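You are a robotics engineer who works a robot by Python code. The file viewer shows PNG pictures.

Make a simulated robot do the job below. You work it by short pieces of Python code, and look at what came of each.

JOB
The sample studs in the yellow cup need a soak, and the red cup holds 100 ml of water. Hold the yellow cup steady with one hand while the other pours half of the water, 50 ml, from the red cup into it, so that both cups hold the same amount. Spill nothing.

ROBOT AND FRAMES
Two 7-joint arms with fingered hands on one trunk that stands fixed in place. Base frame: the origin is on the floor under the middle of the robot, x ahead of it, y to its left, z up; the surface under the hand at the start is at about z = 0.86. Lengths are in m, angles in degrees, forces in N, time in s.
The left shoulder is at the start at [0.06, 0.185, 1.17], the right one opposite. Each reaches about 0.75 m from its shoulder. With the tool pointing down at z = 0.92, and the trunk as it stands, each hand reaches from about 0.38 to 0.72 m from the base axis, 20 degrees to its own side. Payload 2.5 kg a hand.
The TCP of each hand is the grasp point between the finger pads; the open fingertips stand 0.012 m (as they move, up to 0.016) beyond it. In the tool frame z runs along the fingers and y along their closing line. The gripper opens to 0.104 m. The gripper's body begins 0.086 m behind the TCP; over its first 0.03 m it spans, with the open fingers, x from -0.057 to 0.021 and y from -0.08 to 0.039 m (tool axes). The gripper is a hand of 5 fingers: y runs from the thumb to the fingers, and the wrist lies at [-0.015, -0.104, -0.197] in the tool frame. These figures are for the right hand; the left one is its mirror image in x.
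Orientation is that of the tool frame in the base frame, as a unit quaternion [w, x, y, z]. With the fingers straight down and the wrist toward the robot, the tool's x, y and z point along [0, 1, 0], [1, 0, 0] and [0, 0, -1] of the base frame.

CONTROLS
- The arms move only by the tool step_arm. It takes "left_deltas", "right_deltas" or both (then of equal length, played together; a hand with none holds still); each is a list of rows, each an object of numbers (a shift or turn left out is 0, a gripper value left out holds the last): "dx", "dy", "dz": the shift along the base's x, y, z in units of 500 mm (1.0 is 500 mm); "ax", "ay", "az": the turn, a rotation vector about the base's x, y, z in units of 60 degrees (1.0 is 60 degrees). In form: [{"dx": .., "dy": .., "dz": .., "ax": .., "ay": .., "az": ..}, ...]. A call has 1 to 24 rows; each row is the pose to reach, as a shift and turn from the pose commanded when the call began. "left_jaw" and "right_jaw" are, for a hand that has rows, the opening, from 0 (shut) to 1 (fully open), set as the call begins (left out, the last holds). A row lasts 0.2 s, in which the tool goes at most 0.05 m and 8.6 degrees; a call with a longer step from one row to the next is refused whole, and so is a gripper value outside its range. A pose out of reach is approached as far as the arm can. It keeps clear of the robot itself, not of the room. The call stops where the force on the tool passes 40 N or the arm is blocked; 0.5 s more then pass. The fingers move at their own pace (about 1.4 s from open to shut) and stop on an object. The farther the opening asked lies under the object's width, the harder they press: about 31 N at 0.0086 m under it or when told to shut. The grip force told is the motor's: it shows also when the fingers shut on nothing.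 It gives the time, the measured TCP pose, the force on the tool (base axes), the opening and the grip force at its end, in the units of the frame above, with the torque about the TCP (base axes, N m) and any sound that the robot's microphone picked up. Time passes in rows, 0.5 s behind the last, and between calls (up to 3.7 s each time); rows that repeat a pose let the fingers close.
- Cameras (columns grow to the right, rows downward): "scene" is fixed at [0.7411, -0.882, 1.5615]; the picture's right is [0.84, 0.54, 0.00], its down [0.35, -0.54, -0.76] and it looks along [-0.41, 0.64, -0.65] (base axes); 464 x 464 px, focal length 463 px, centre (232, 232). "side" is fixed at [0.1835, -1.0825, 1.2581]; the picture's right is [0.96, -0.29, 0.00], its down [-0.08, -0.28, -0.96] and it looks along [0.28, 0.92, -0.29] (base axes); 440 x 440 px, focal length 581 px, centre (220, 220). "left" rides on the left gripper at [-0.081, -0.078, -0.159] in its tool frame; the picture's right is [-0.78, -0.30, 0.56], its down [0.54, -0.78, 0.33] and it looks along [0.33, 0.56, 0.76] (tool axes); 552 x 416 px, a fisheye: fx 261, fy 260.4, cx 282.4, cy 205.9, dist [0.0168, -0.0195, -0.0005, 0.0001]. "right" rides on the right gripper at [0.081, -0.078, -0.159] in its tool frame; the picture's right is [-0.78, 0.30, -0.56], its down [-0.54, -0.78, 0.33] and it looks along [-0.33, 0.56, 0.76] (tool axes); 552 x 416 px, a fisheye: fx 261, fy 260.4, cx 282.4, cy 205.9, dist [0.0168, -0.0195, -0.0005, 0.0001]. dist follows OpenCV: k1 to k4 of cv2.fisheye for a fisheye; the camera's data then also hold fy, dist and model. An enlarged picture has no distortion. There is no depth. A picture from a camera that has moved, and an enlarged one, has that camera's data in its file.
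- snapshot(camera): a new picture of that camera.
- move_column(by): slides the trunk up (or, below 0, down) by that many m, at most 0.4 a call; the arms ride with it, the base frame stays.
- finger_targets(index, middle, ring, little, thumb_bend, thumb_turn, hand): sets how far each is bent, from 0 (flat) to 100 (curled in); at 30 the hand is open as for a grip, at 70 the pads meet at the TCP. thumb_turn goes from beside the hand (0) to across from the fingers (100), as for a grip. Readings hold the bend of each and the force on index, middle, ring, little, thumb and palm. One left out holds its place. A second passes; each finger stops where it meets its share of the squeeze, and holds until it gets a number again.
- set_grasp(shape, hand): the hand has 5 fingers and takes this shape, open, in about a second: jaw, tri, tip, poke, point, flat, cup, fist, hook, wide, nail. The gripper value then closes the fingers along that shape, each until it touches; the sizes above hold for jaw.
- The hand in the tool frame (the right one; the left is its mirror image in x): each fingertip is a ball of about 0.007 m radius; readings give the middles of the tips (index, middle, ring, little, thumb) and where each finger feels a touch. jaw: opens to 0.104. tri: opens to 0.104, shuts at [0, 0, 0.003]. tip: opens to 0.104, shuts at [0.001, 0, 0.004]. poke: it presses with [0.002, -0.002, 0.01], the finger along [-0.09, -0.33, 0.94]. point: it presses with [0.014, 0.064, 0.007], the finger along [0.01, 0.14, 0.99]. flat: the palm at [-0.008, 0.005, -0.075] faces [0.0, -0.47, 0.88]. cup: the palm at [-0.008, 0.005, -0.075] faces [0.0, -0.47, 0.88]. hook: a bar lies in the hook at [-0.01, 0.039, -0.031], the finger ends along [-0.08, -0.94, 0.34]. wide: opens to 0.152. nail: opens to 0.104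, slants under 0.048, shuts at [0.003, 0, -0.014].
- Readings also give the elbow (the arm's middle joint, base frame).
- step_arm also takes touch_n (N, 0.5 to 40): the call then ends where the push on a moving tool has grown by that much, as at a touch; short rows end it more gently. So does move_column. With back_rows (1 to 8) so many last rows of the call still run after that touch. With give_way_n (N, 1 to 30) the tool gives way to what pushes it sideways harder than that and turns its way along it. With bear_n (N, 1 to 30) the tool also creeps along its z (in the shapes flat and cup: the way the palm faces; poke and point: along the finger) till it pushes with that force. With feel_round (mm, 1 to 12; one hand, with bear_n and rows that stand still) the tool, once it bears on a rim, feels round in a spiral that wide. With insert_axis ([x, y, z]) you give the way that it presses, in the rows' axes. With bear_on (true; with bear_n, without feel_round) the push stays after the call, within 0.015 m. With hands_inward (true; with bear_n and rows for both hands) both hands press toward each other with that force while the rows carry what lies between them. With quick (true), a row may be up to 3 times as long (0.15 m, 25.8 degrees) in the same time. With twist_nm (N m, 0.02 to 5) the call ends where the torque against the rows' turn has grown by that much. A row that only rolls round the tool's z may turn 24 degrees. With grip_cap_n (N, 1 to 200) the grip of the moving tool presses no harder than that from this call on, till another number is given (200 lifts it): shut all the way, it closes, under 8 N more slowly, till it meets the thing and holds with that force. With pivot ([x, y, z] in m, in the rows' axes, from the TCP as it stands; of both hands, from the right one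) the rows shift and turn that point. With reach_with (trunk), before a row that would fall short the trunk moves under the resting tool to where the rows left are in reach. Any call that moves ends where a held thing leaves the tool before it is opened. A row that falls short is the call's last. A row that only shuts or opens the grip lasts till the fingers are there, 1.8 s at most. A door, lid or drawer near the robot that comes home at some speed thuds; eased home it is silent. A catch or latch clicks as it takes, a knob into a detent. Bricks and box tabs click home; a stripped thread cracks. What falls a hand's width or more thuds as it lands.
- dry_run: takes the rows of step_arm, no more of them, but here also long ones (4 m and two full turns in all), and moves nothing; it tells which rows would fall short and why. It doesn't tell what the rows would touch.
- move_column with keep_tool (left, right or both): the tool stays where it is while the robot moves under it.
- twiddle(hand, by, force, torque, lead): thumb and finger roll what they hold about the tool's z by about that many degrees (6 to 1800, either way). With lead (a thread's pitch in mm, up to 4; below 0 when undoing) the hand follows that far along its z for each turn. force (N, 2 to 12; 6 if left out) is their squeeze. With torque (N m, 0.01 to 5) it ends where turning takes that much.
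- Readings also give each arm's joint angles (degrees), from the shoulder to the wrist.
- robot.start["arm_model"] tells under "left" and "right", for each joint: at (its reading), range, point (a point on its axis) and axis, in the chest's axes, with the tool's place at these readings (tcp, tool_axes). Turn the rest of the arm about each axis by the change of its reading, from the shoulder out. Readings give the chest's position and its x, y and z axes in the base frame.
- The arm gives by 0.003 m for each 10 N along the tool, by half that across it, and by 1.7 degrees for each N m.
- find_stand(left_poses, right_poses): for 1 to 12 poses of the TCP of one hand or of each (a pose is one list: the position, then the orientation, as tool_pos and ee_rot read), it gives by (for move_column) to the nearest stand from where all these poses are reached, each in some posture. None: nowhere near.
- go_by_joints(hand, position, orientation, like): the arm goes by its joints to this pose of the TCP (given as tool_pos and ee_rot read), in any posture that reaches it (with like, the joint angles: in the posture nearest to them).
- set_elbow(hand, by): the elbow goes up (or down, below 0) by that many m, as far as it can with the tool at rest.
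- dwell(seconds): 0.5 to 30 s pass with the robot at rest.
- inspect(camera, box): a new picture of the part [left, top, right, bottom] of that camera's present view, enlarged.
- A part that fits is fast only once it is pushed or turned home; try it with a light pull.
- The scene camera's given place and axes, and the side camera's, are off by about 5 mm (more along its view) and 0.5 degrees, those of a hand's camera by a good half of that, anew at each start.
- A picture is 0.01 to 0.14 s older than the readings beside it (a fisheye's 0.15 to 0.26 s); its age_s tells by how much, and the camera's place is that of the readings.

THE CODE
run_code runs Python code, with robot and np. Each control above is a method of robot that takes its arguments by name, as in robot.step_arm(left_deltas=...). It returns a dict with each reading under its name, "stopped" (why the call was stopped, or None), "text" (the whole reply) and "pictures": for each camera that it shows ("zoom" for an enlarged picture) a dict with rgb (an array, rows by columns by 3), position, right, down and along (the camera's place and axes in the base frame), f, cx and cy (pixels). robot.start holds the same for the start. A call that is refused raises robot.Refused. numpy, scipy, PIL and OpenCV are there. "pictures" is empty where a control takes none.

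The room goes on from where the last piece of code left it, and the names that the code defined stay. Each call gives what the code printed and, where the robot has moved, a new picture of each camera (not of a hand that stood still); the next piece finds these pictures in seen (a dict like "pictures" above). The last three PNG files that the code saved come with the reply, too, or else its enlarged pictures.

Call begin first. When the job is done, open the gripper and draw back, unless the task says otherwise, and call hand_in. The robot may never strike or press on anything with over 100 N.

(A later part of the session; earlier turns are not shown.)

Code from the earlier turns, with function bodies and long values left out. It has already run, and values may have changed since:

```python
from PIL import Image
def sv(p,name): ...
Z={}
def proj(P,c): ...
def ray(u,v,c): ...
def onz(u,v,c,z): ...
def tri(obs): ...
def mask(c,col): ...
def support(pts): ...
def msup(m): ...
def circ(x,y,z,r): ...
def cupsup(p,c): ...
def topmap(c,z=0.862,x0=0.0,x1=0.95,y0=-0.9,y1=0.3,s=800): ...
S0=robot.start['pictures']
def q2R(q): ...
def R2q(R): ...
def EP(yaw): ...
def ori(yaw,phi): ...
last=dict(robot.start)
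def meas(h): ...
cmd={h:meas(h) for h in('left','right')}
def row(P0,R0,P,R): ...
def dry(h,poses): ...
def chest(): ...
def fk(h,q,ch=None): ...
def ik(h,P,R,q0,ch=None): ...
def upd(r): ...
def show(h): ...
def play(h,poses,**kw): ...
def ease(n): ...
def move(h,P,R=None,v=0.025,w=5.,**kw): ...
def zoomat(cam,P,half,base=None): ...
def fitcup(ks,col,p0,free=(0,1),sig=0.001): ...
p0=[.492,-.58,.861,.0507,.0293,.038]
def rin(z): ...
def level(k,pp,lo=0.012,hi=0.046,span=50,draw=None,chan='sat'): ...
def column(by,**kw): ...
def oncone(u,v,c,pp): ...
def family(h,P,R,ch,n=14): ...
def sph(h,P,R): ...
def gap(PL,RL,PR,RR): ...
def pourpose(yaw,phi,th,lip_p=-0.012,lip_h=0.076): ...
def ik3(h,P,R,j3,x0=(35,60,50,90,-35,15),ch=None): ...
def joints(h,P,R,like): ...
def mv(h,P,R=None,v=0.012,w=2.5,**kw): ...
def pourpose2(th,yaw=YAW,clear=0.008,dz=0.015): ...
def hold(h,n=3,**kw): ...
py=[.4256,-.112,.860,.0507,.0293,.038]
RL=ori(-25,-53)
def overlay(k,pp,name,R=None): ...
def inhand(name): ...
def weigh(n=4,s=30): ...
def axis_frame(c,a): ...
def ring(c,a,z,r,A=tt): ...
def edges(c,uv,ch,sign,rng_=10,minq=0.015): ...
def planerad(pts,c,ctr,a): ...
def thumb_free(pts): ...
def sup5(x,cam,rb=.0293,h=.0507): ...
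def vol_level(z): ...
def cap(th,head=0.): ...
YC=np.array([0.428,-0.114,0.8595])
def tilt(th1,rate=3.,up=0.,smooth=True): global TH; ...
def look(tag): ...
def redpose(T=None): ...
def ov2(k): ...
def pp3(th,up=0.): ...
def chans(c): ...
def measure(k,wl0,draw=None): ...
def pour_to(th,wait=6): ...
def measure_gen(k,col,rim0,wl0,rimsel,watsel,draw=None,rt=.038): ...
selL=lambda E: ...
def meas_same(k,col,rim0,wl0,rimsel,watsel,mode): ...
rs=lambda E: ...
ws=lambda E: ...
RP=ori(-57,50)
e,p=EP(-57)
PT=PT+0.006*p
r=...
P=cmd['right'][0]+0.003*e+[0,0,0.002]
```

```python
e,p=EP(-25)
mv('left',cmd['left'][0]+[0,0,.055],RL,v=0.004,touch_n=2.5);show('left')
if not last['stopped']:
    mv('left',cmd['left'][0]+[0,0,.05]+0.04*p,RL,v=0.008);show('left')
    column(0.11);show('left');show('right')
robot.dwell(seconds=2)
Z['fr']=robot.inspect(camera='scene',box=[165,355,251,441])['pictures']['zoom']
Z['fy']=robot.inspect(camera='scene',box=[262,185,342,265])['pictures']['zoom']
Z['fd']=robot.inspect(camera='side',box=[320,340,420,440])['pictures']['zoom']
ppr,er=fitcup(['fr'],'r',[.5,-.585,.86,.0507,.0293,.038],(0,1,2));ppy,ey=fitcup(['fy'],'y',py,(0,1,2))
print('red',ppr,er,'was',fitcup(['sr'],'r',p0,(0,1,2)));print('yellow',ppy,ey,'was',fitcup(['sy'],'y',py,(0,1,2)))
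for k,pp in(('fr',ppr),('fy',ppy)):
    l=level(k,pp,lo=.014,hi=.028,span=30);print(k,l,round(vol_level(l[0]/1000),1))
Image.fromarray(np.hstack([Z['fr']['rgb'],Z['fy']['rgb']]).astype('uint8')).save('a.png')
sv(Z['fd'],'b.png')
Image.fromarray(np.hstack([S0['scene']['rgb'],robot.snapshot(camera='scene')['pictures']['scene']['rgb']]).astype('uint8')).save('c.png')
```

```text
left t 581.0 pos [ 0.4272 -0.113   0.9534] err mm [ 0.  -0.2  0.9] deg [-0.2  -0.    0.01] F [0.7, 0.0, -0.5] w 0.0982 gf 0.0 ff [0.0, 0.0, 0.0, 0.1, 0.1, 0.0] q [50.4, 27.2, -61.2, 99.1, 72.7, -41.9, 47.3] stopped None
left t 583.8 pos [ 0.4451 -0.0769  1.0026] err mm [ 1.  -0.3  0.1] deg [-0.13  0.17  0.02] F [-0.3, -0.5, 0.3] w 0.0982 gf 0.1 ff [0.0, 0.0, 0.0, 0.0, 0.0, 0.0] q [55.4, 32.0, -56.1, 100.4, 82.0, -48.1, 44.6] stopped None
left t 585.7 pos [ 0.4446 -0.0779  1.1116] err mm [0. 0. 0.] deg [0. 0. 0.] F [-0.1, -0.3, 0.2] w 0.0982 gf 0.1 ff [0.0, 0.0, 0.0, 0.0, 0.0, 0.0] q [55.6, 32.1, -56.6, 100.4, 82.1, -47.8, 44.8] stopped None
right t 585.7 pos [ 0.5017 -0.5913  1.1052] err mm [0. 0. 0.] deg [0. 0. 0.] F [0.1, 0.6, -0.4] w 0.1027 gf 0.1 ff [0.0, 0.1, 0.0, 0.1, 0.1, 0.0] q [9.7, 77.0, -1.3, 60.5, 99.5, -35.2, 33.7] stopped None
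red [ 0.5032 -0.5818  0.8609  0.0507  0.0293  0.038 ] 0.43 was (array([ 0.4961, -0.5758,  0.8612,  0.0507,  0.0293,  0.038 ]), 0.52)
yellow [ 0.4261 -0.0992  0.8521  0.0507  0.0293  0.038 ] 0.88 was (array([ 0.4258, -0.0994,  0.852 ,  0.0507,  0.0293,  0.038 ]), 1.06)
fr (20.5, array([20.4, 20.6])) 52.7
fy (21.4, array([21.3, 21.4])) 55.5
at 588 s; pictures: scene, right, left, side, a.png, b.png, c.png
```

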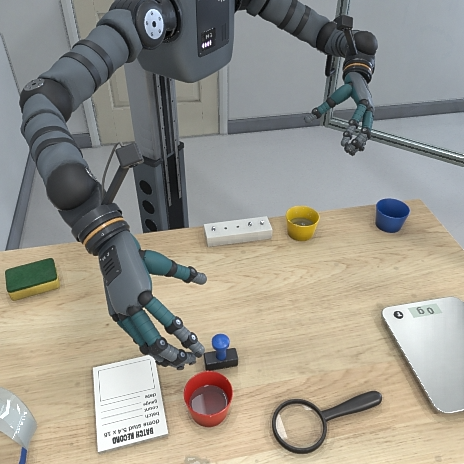

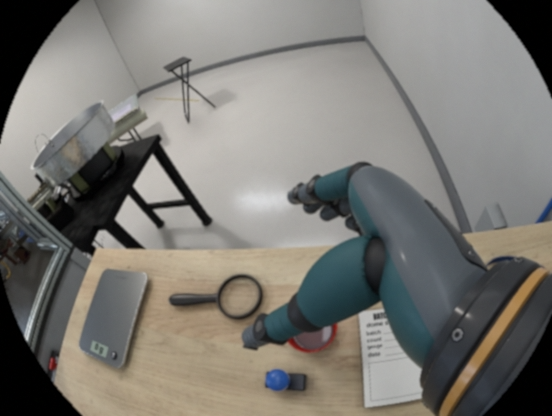

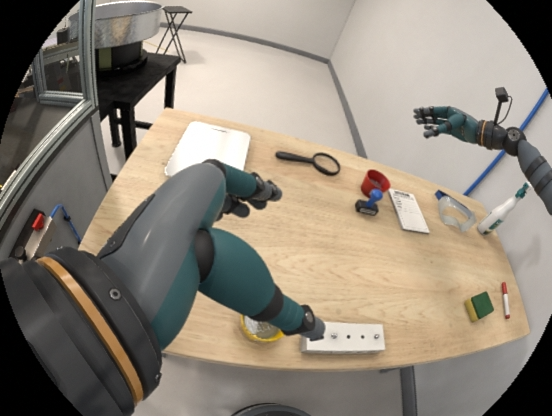

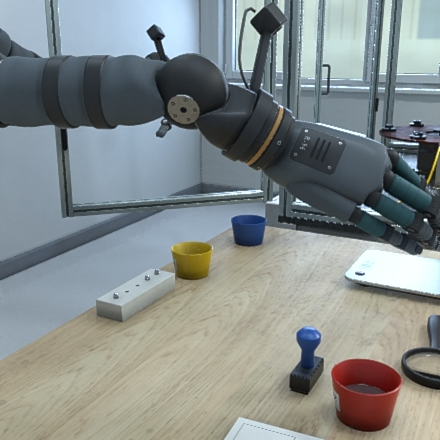

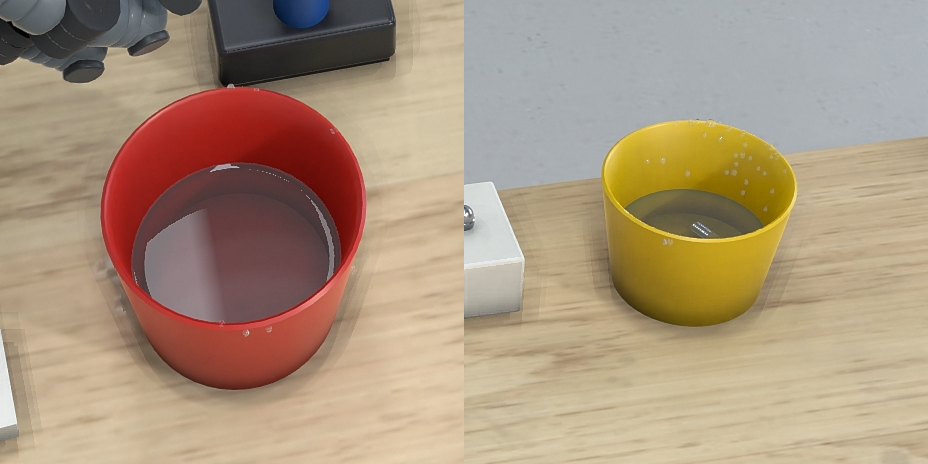

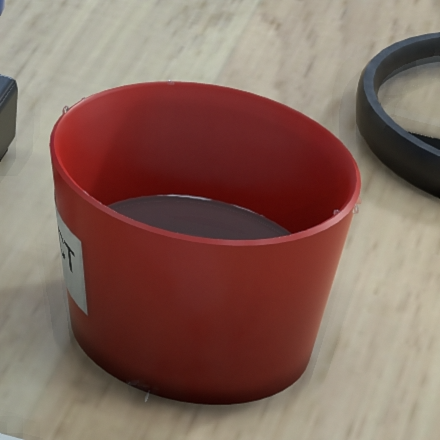

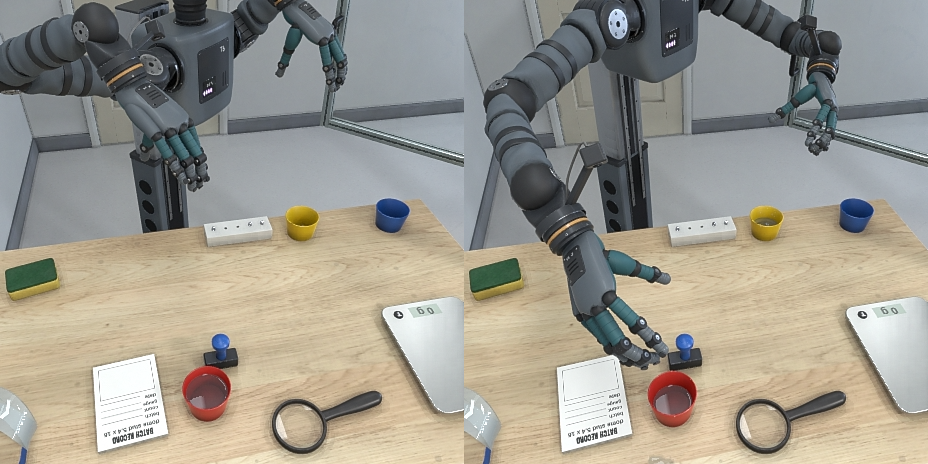

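```python
z=robot.inspect(camera='scene',box=[160,384,240,464])['pictures']['zoom'];sv(z,'a.png')
z2=robot.inspect(camera='side',box=[360,360,440,440])['pictures']['zoom'];sv(z2,'b.png')
print('mm per px',np.linalg.norm(onz(200,440,z,.86)-onz(201,440,z,.86))*1000)
```

```text
mm per px 0.2553826141189724
at 588 s; pictures: a.png, b.png
```

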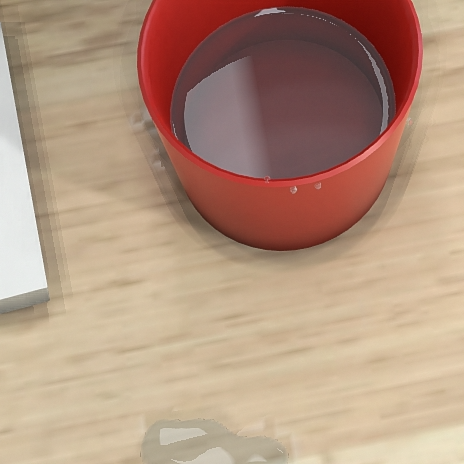

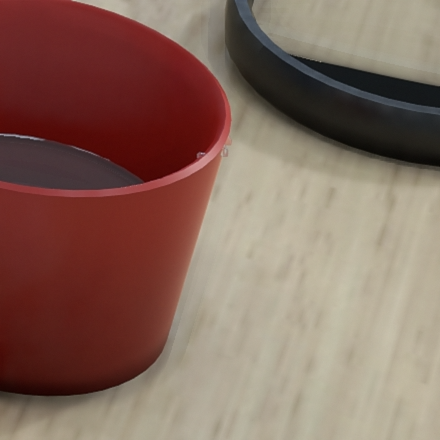

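```python
Q=onz(215,450,z,.86);print(Q)
a=zoomat('right',Q,35);b=zoomat('left',Q,35)
Image.fromarray(np.hstack([a['rgb'],b['rgb']]).astype('uint8')).save('a.png')
print(np.linalg.norm(onz(276,276,a,.86)-onz(277,276,a,.86))*1000,proj(Q,a),proj(Q,b))
```

```text
[ 0.5347125  -0.65819504  0.86      ]
0.2288538675554179 [[262.30338503 258.28643726]] [[262.30059495 289.18947533]]
at 588 s; pictures: a.png
```

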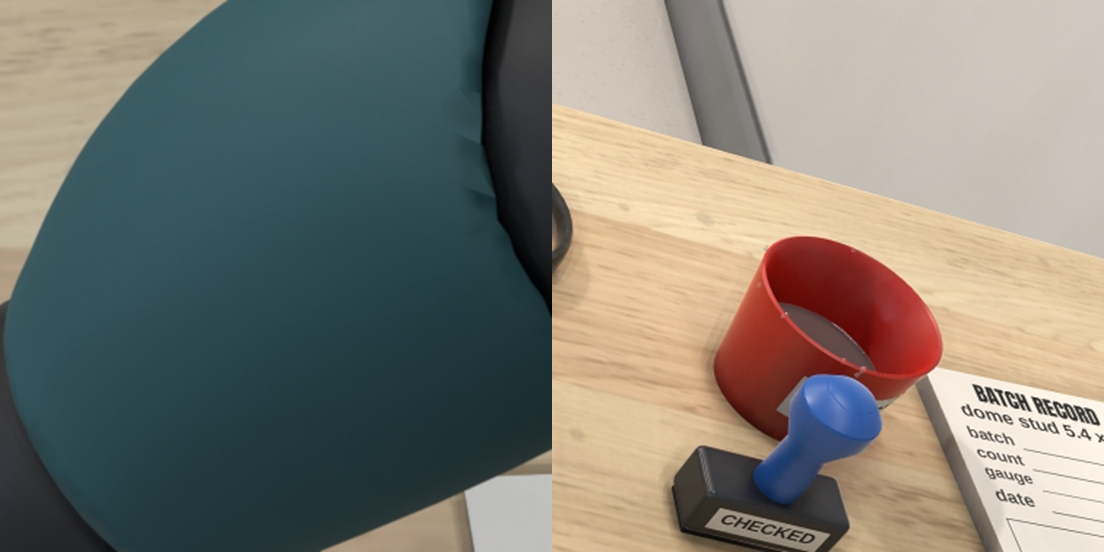

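```python
mv('right',[0.535,-0.53,1.11],ori(-48,50),v=0.008,w=1.8);show('right')
mv('right',[0.535,-0.42,1.11],ori(-27,50),v=0.008,w=1.8);show('right')
robot.dwell(seconds=1)
a=zoomat('right',Q,35);sv(a,'a.png');print(np.linalg.norm(onz(276,276,a,.86)-onz(277,276,a,.86))*1000,proj(Q,a))
```

```text
right t 590.7 pos [ 0.5346 -0.5296  1.1112] err mm [-0.4  0.4  1.2] deg [ 0.1   0.14 -0.17] F [-0.7, -0.2, 0.1] w 0.1027 gf 0.0 ff [0.0, 0.0, 0.0, 0.0, 0.0, 0.1] q [23.2, 72.0, -8.4, 63.5, 94.4, -41.7, 32.4] stopped None
right t 595.3 pos [ 0.5325 -0.4179  1.1119] err mm [-2.5  2.1  1.9] deg [-0.03  0.04  0.04] F [-0.5, -0.2, 0.6] w 0.1027 gf 0.0 ff [0.0, 0.1, 0.0, 0.0, 0.1, 0.0] q [24.8, 67.3, -7.6, 71.8, 100.2, -51.7, 20.6] stopped None
0.2852560714670827 [[230.25491943 248.03543969]]
at 596 s; pictures: scene, right, side, a.png
```

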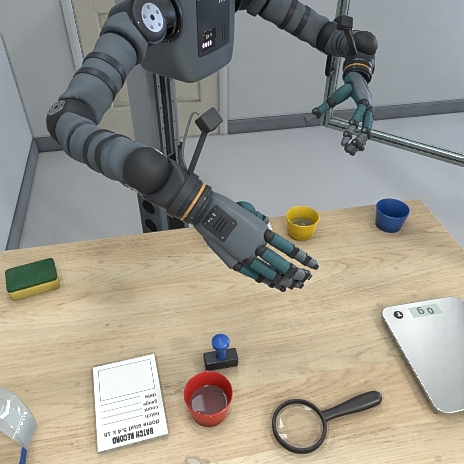

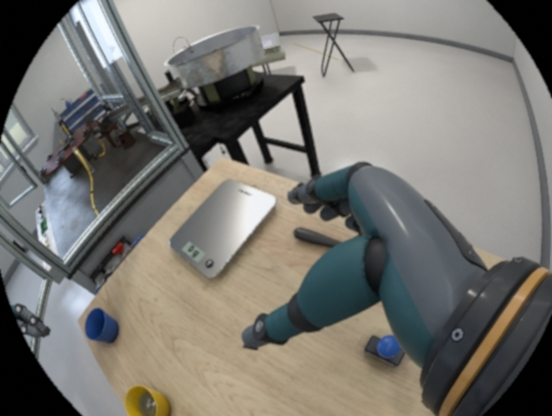

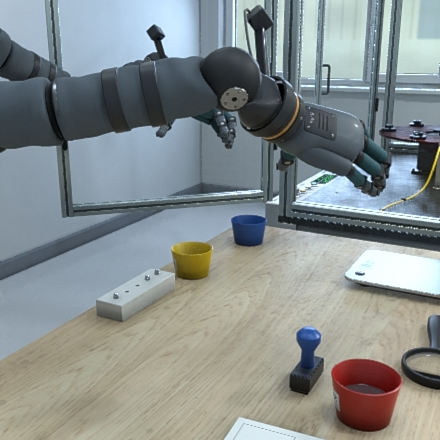

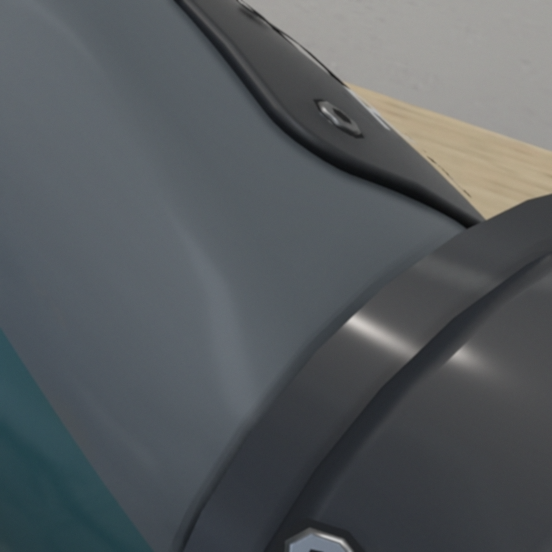

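Request:
hand_in()

```text
Handed in.
```

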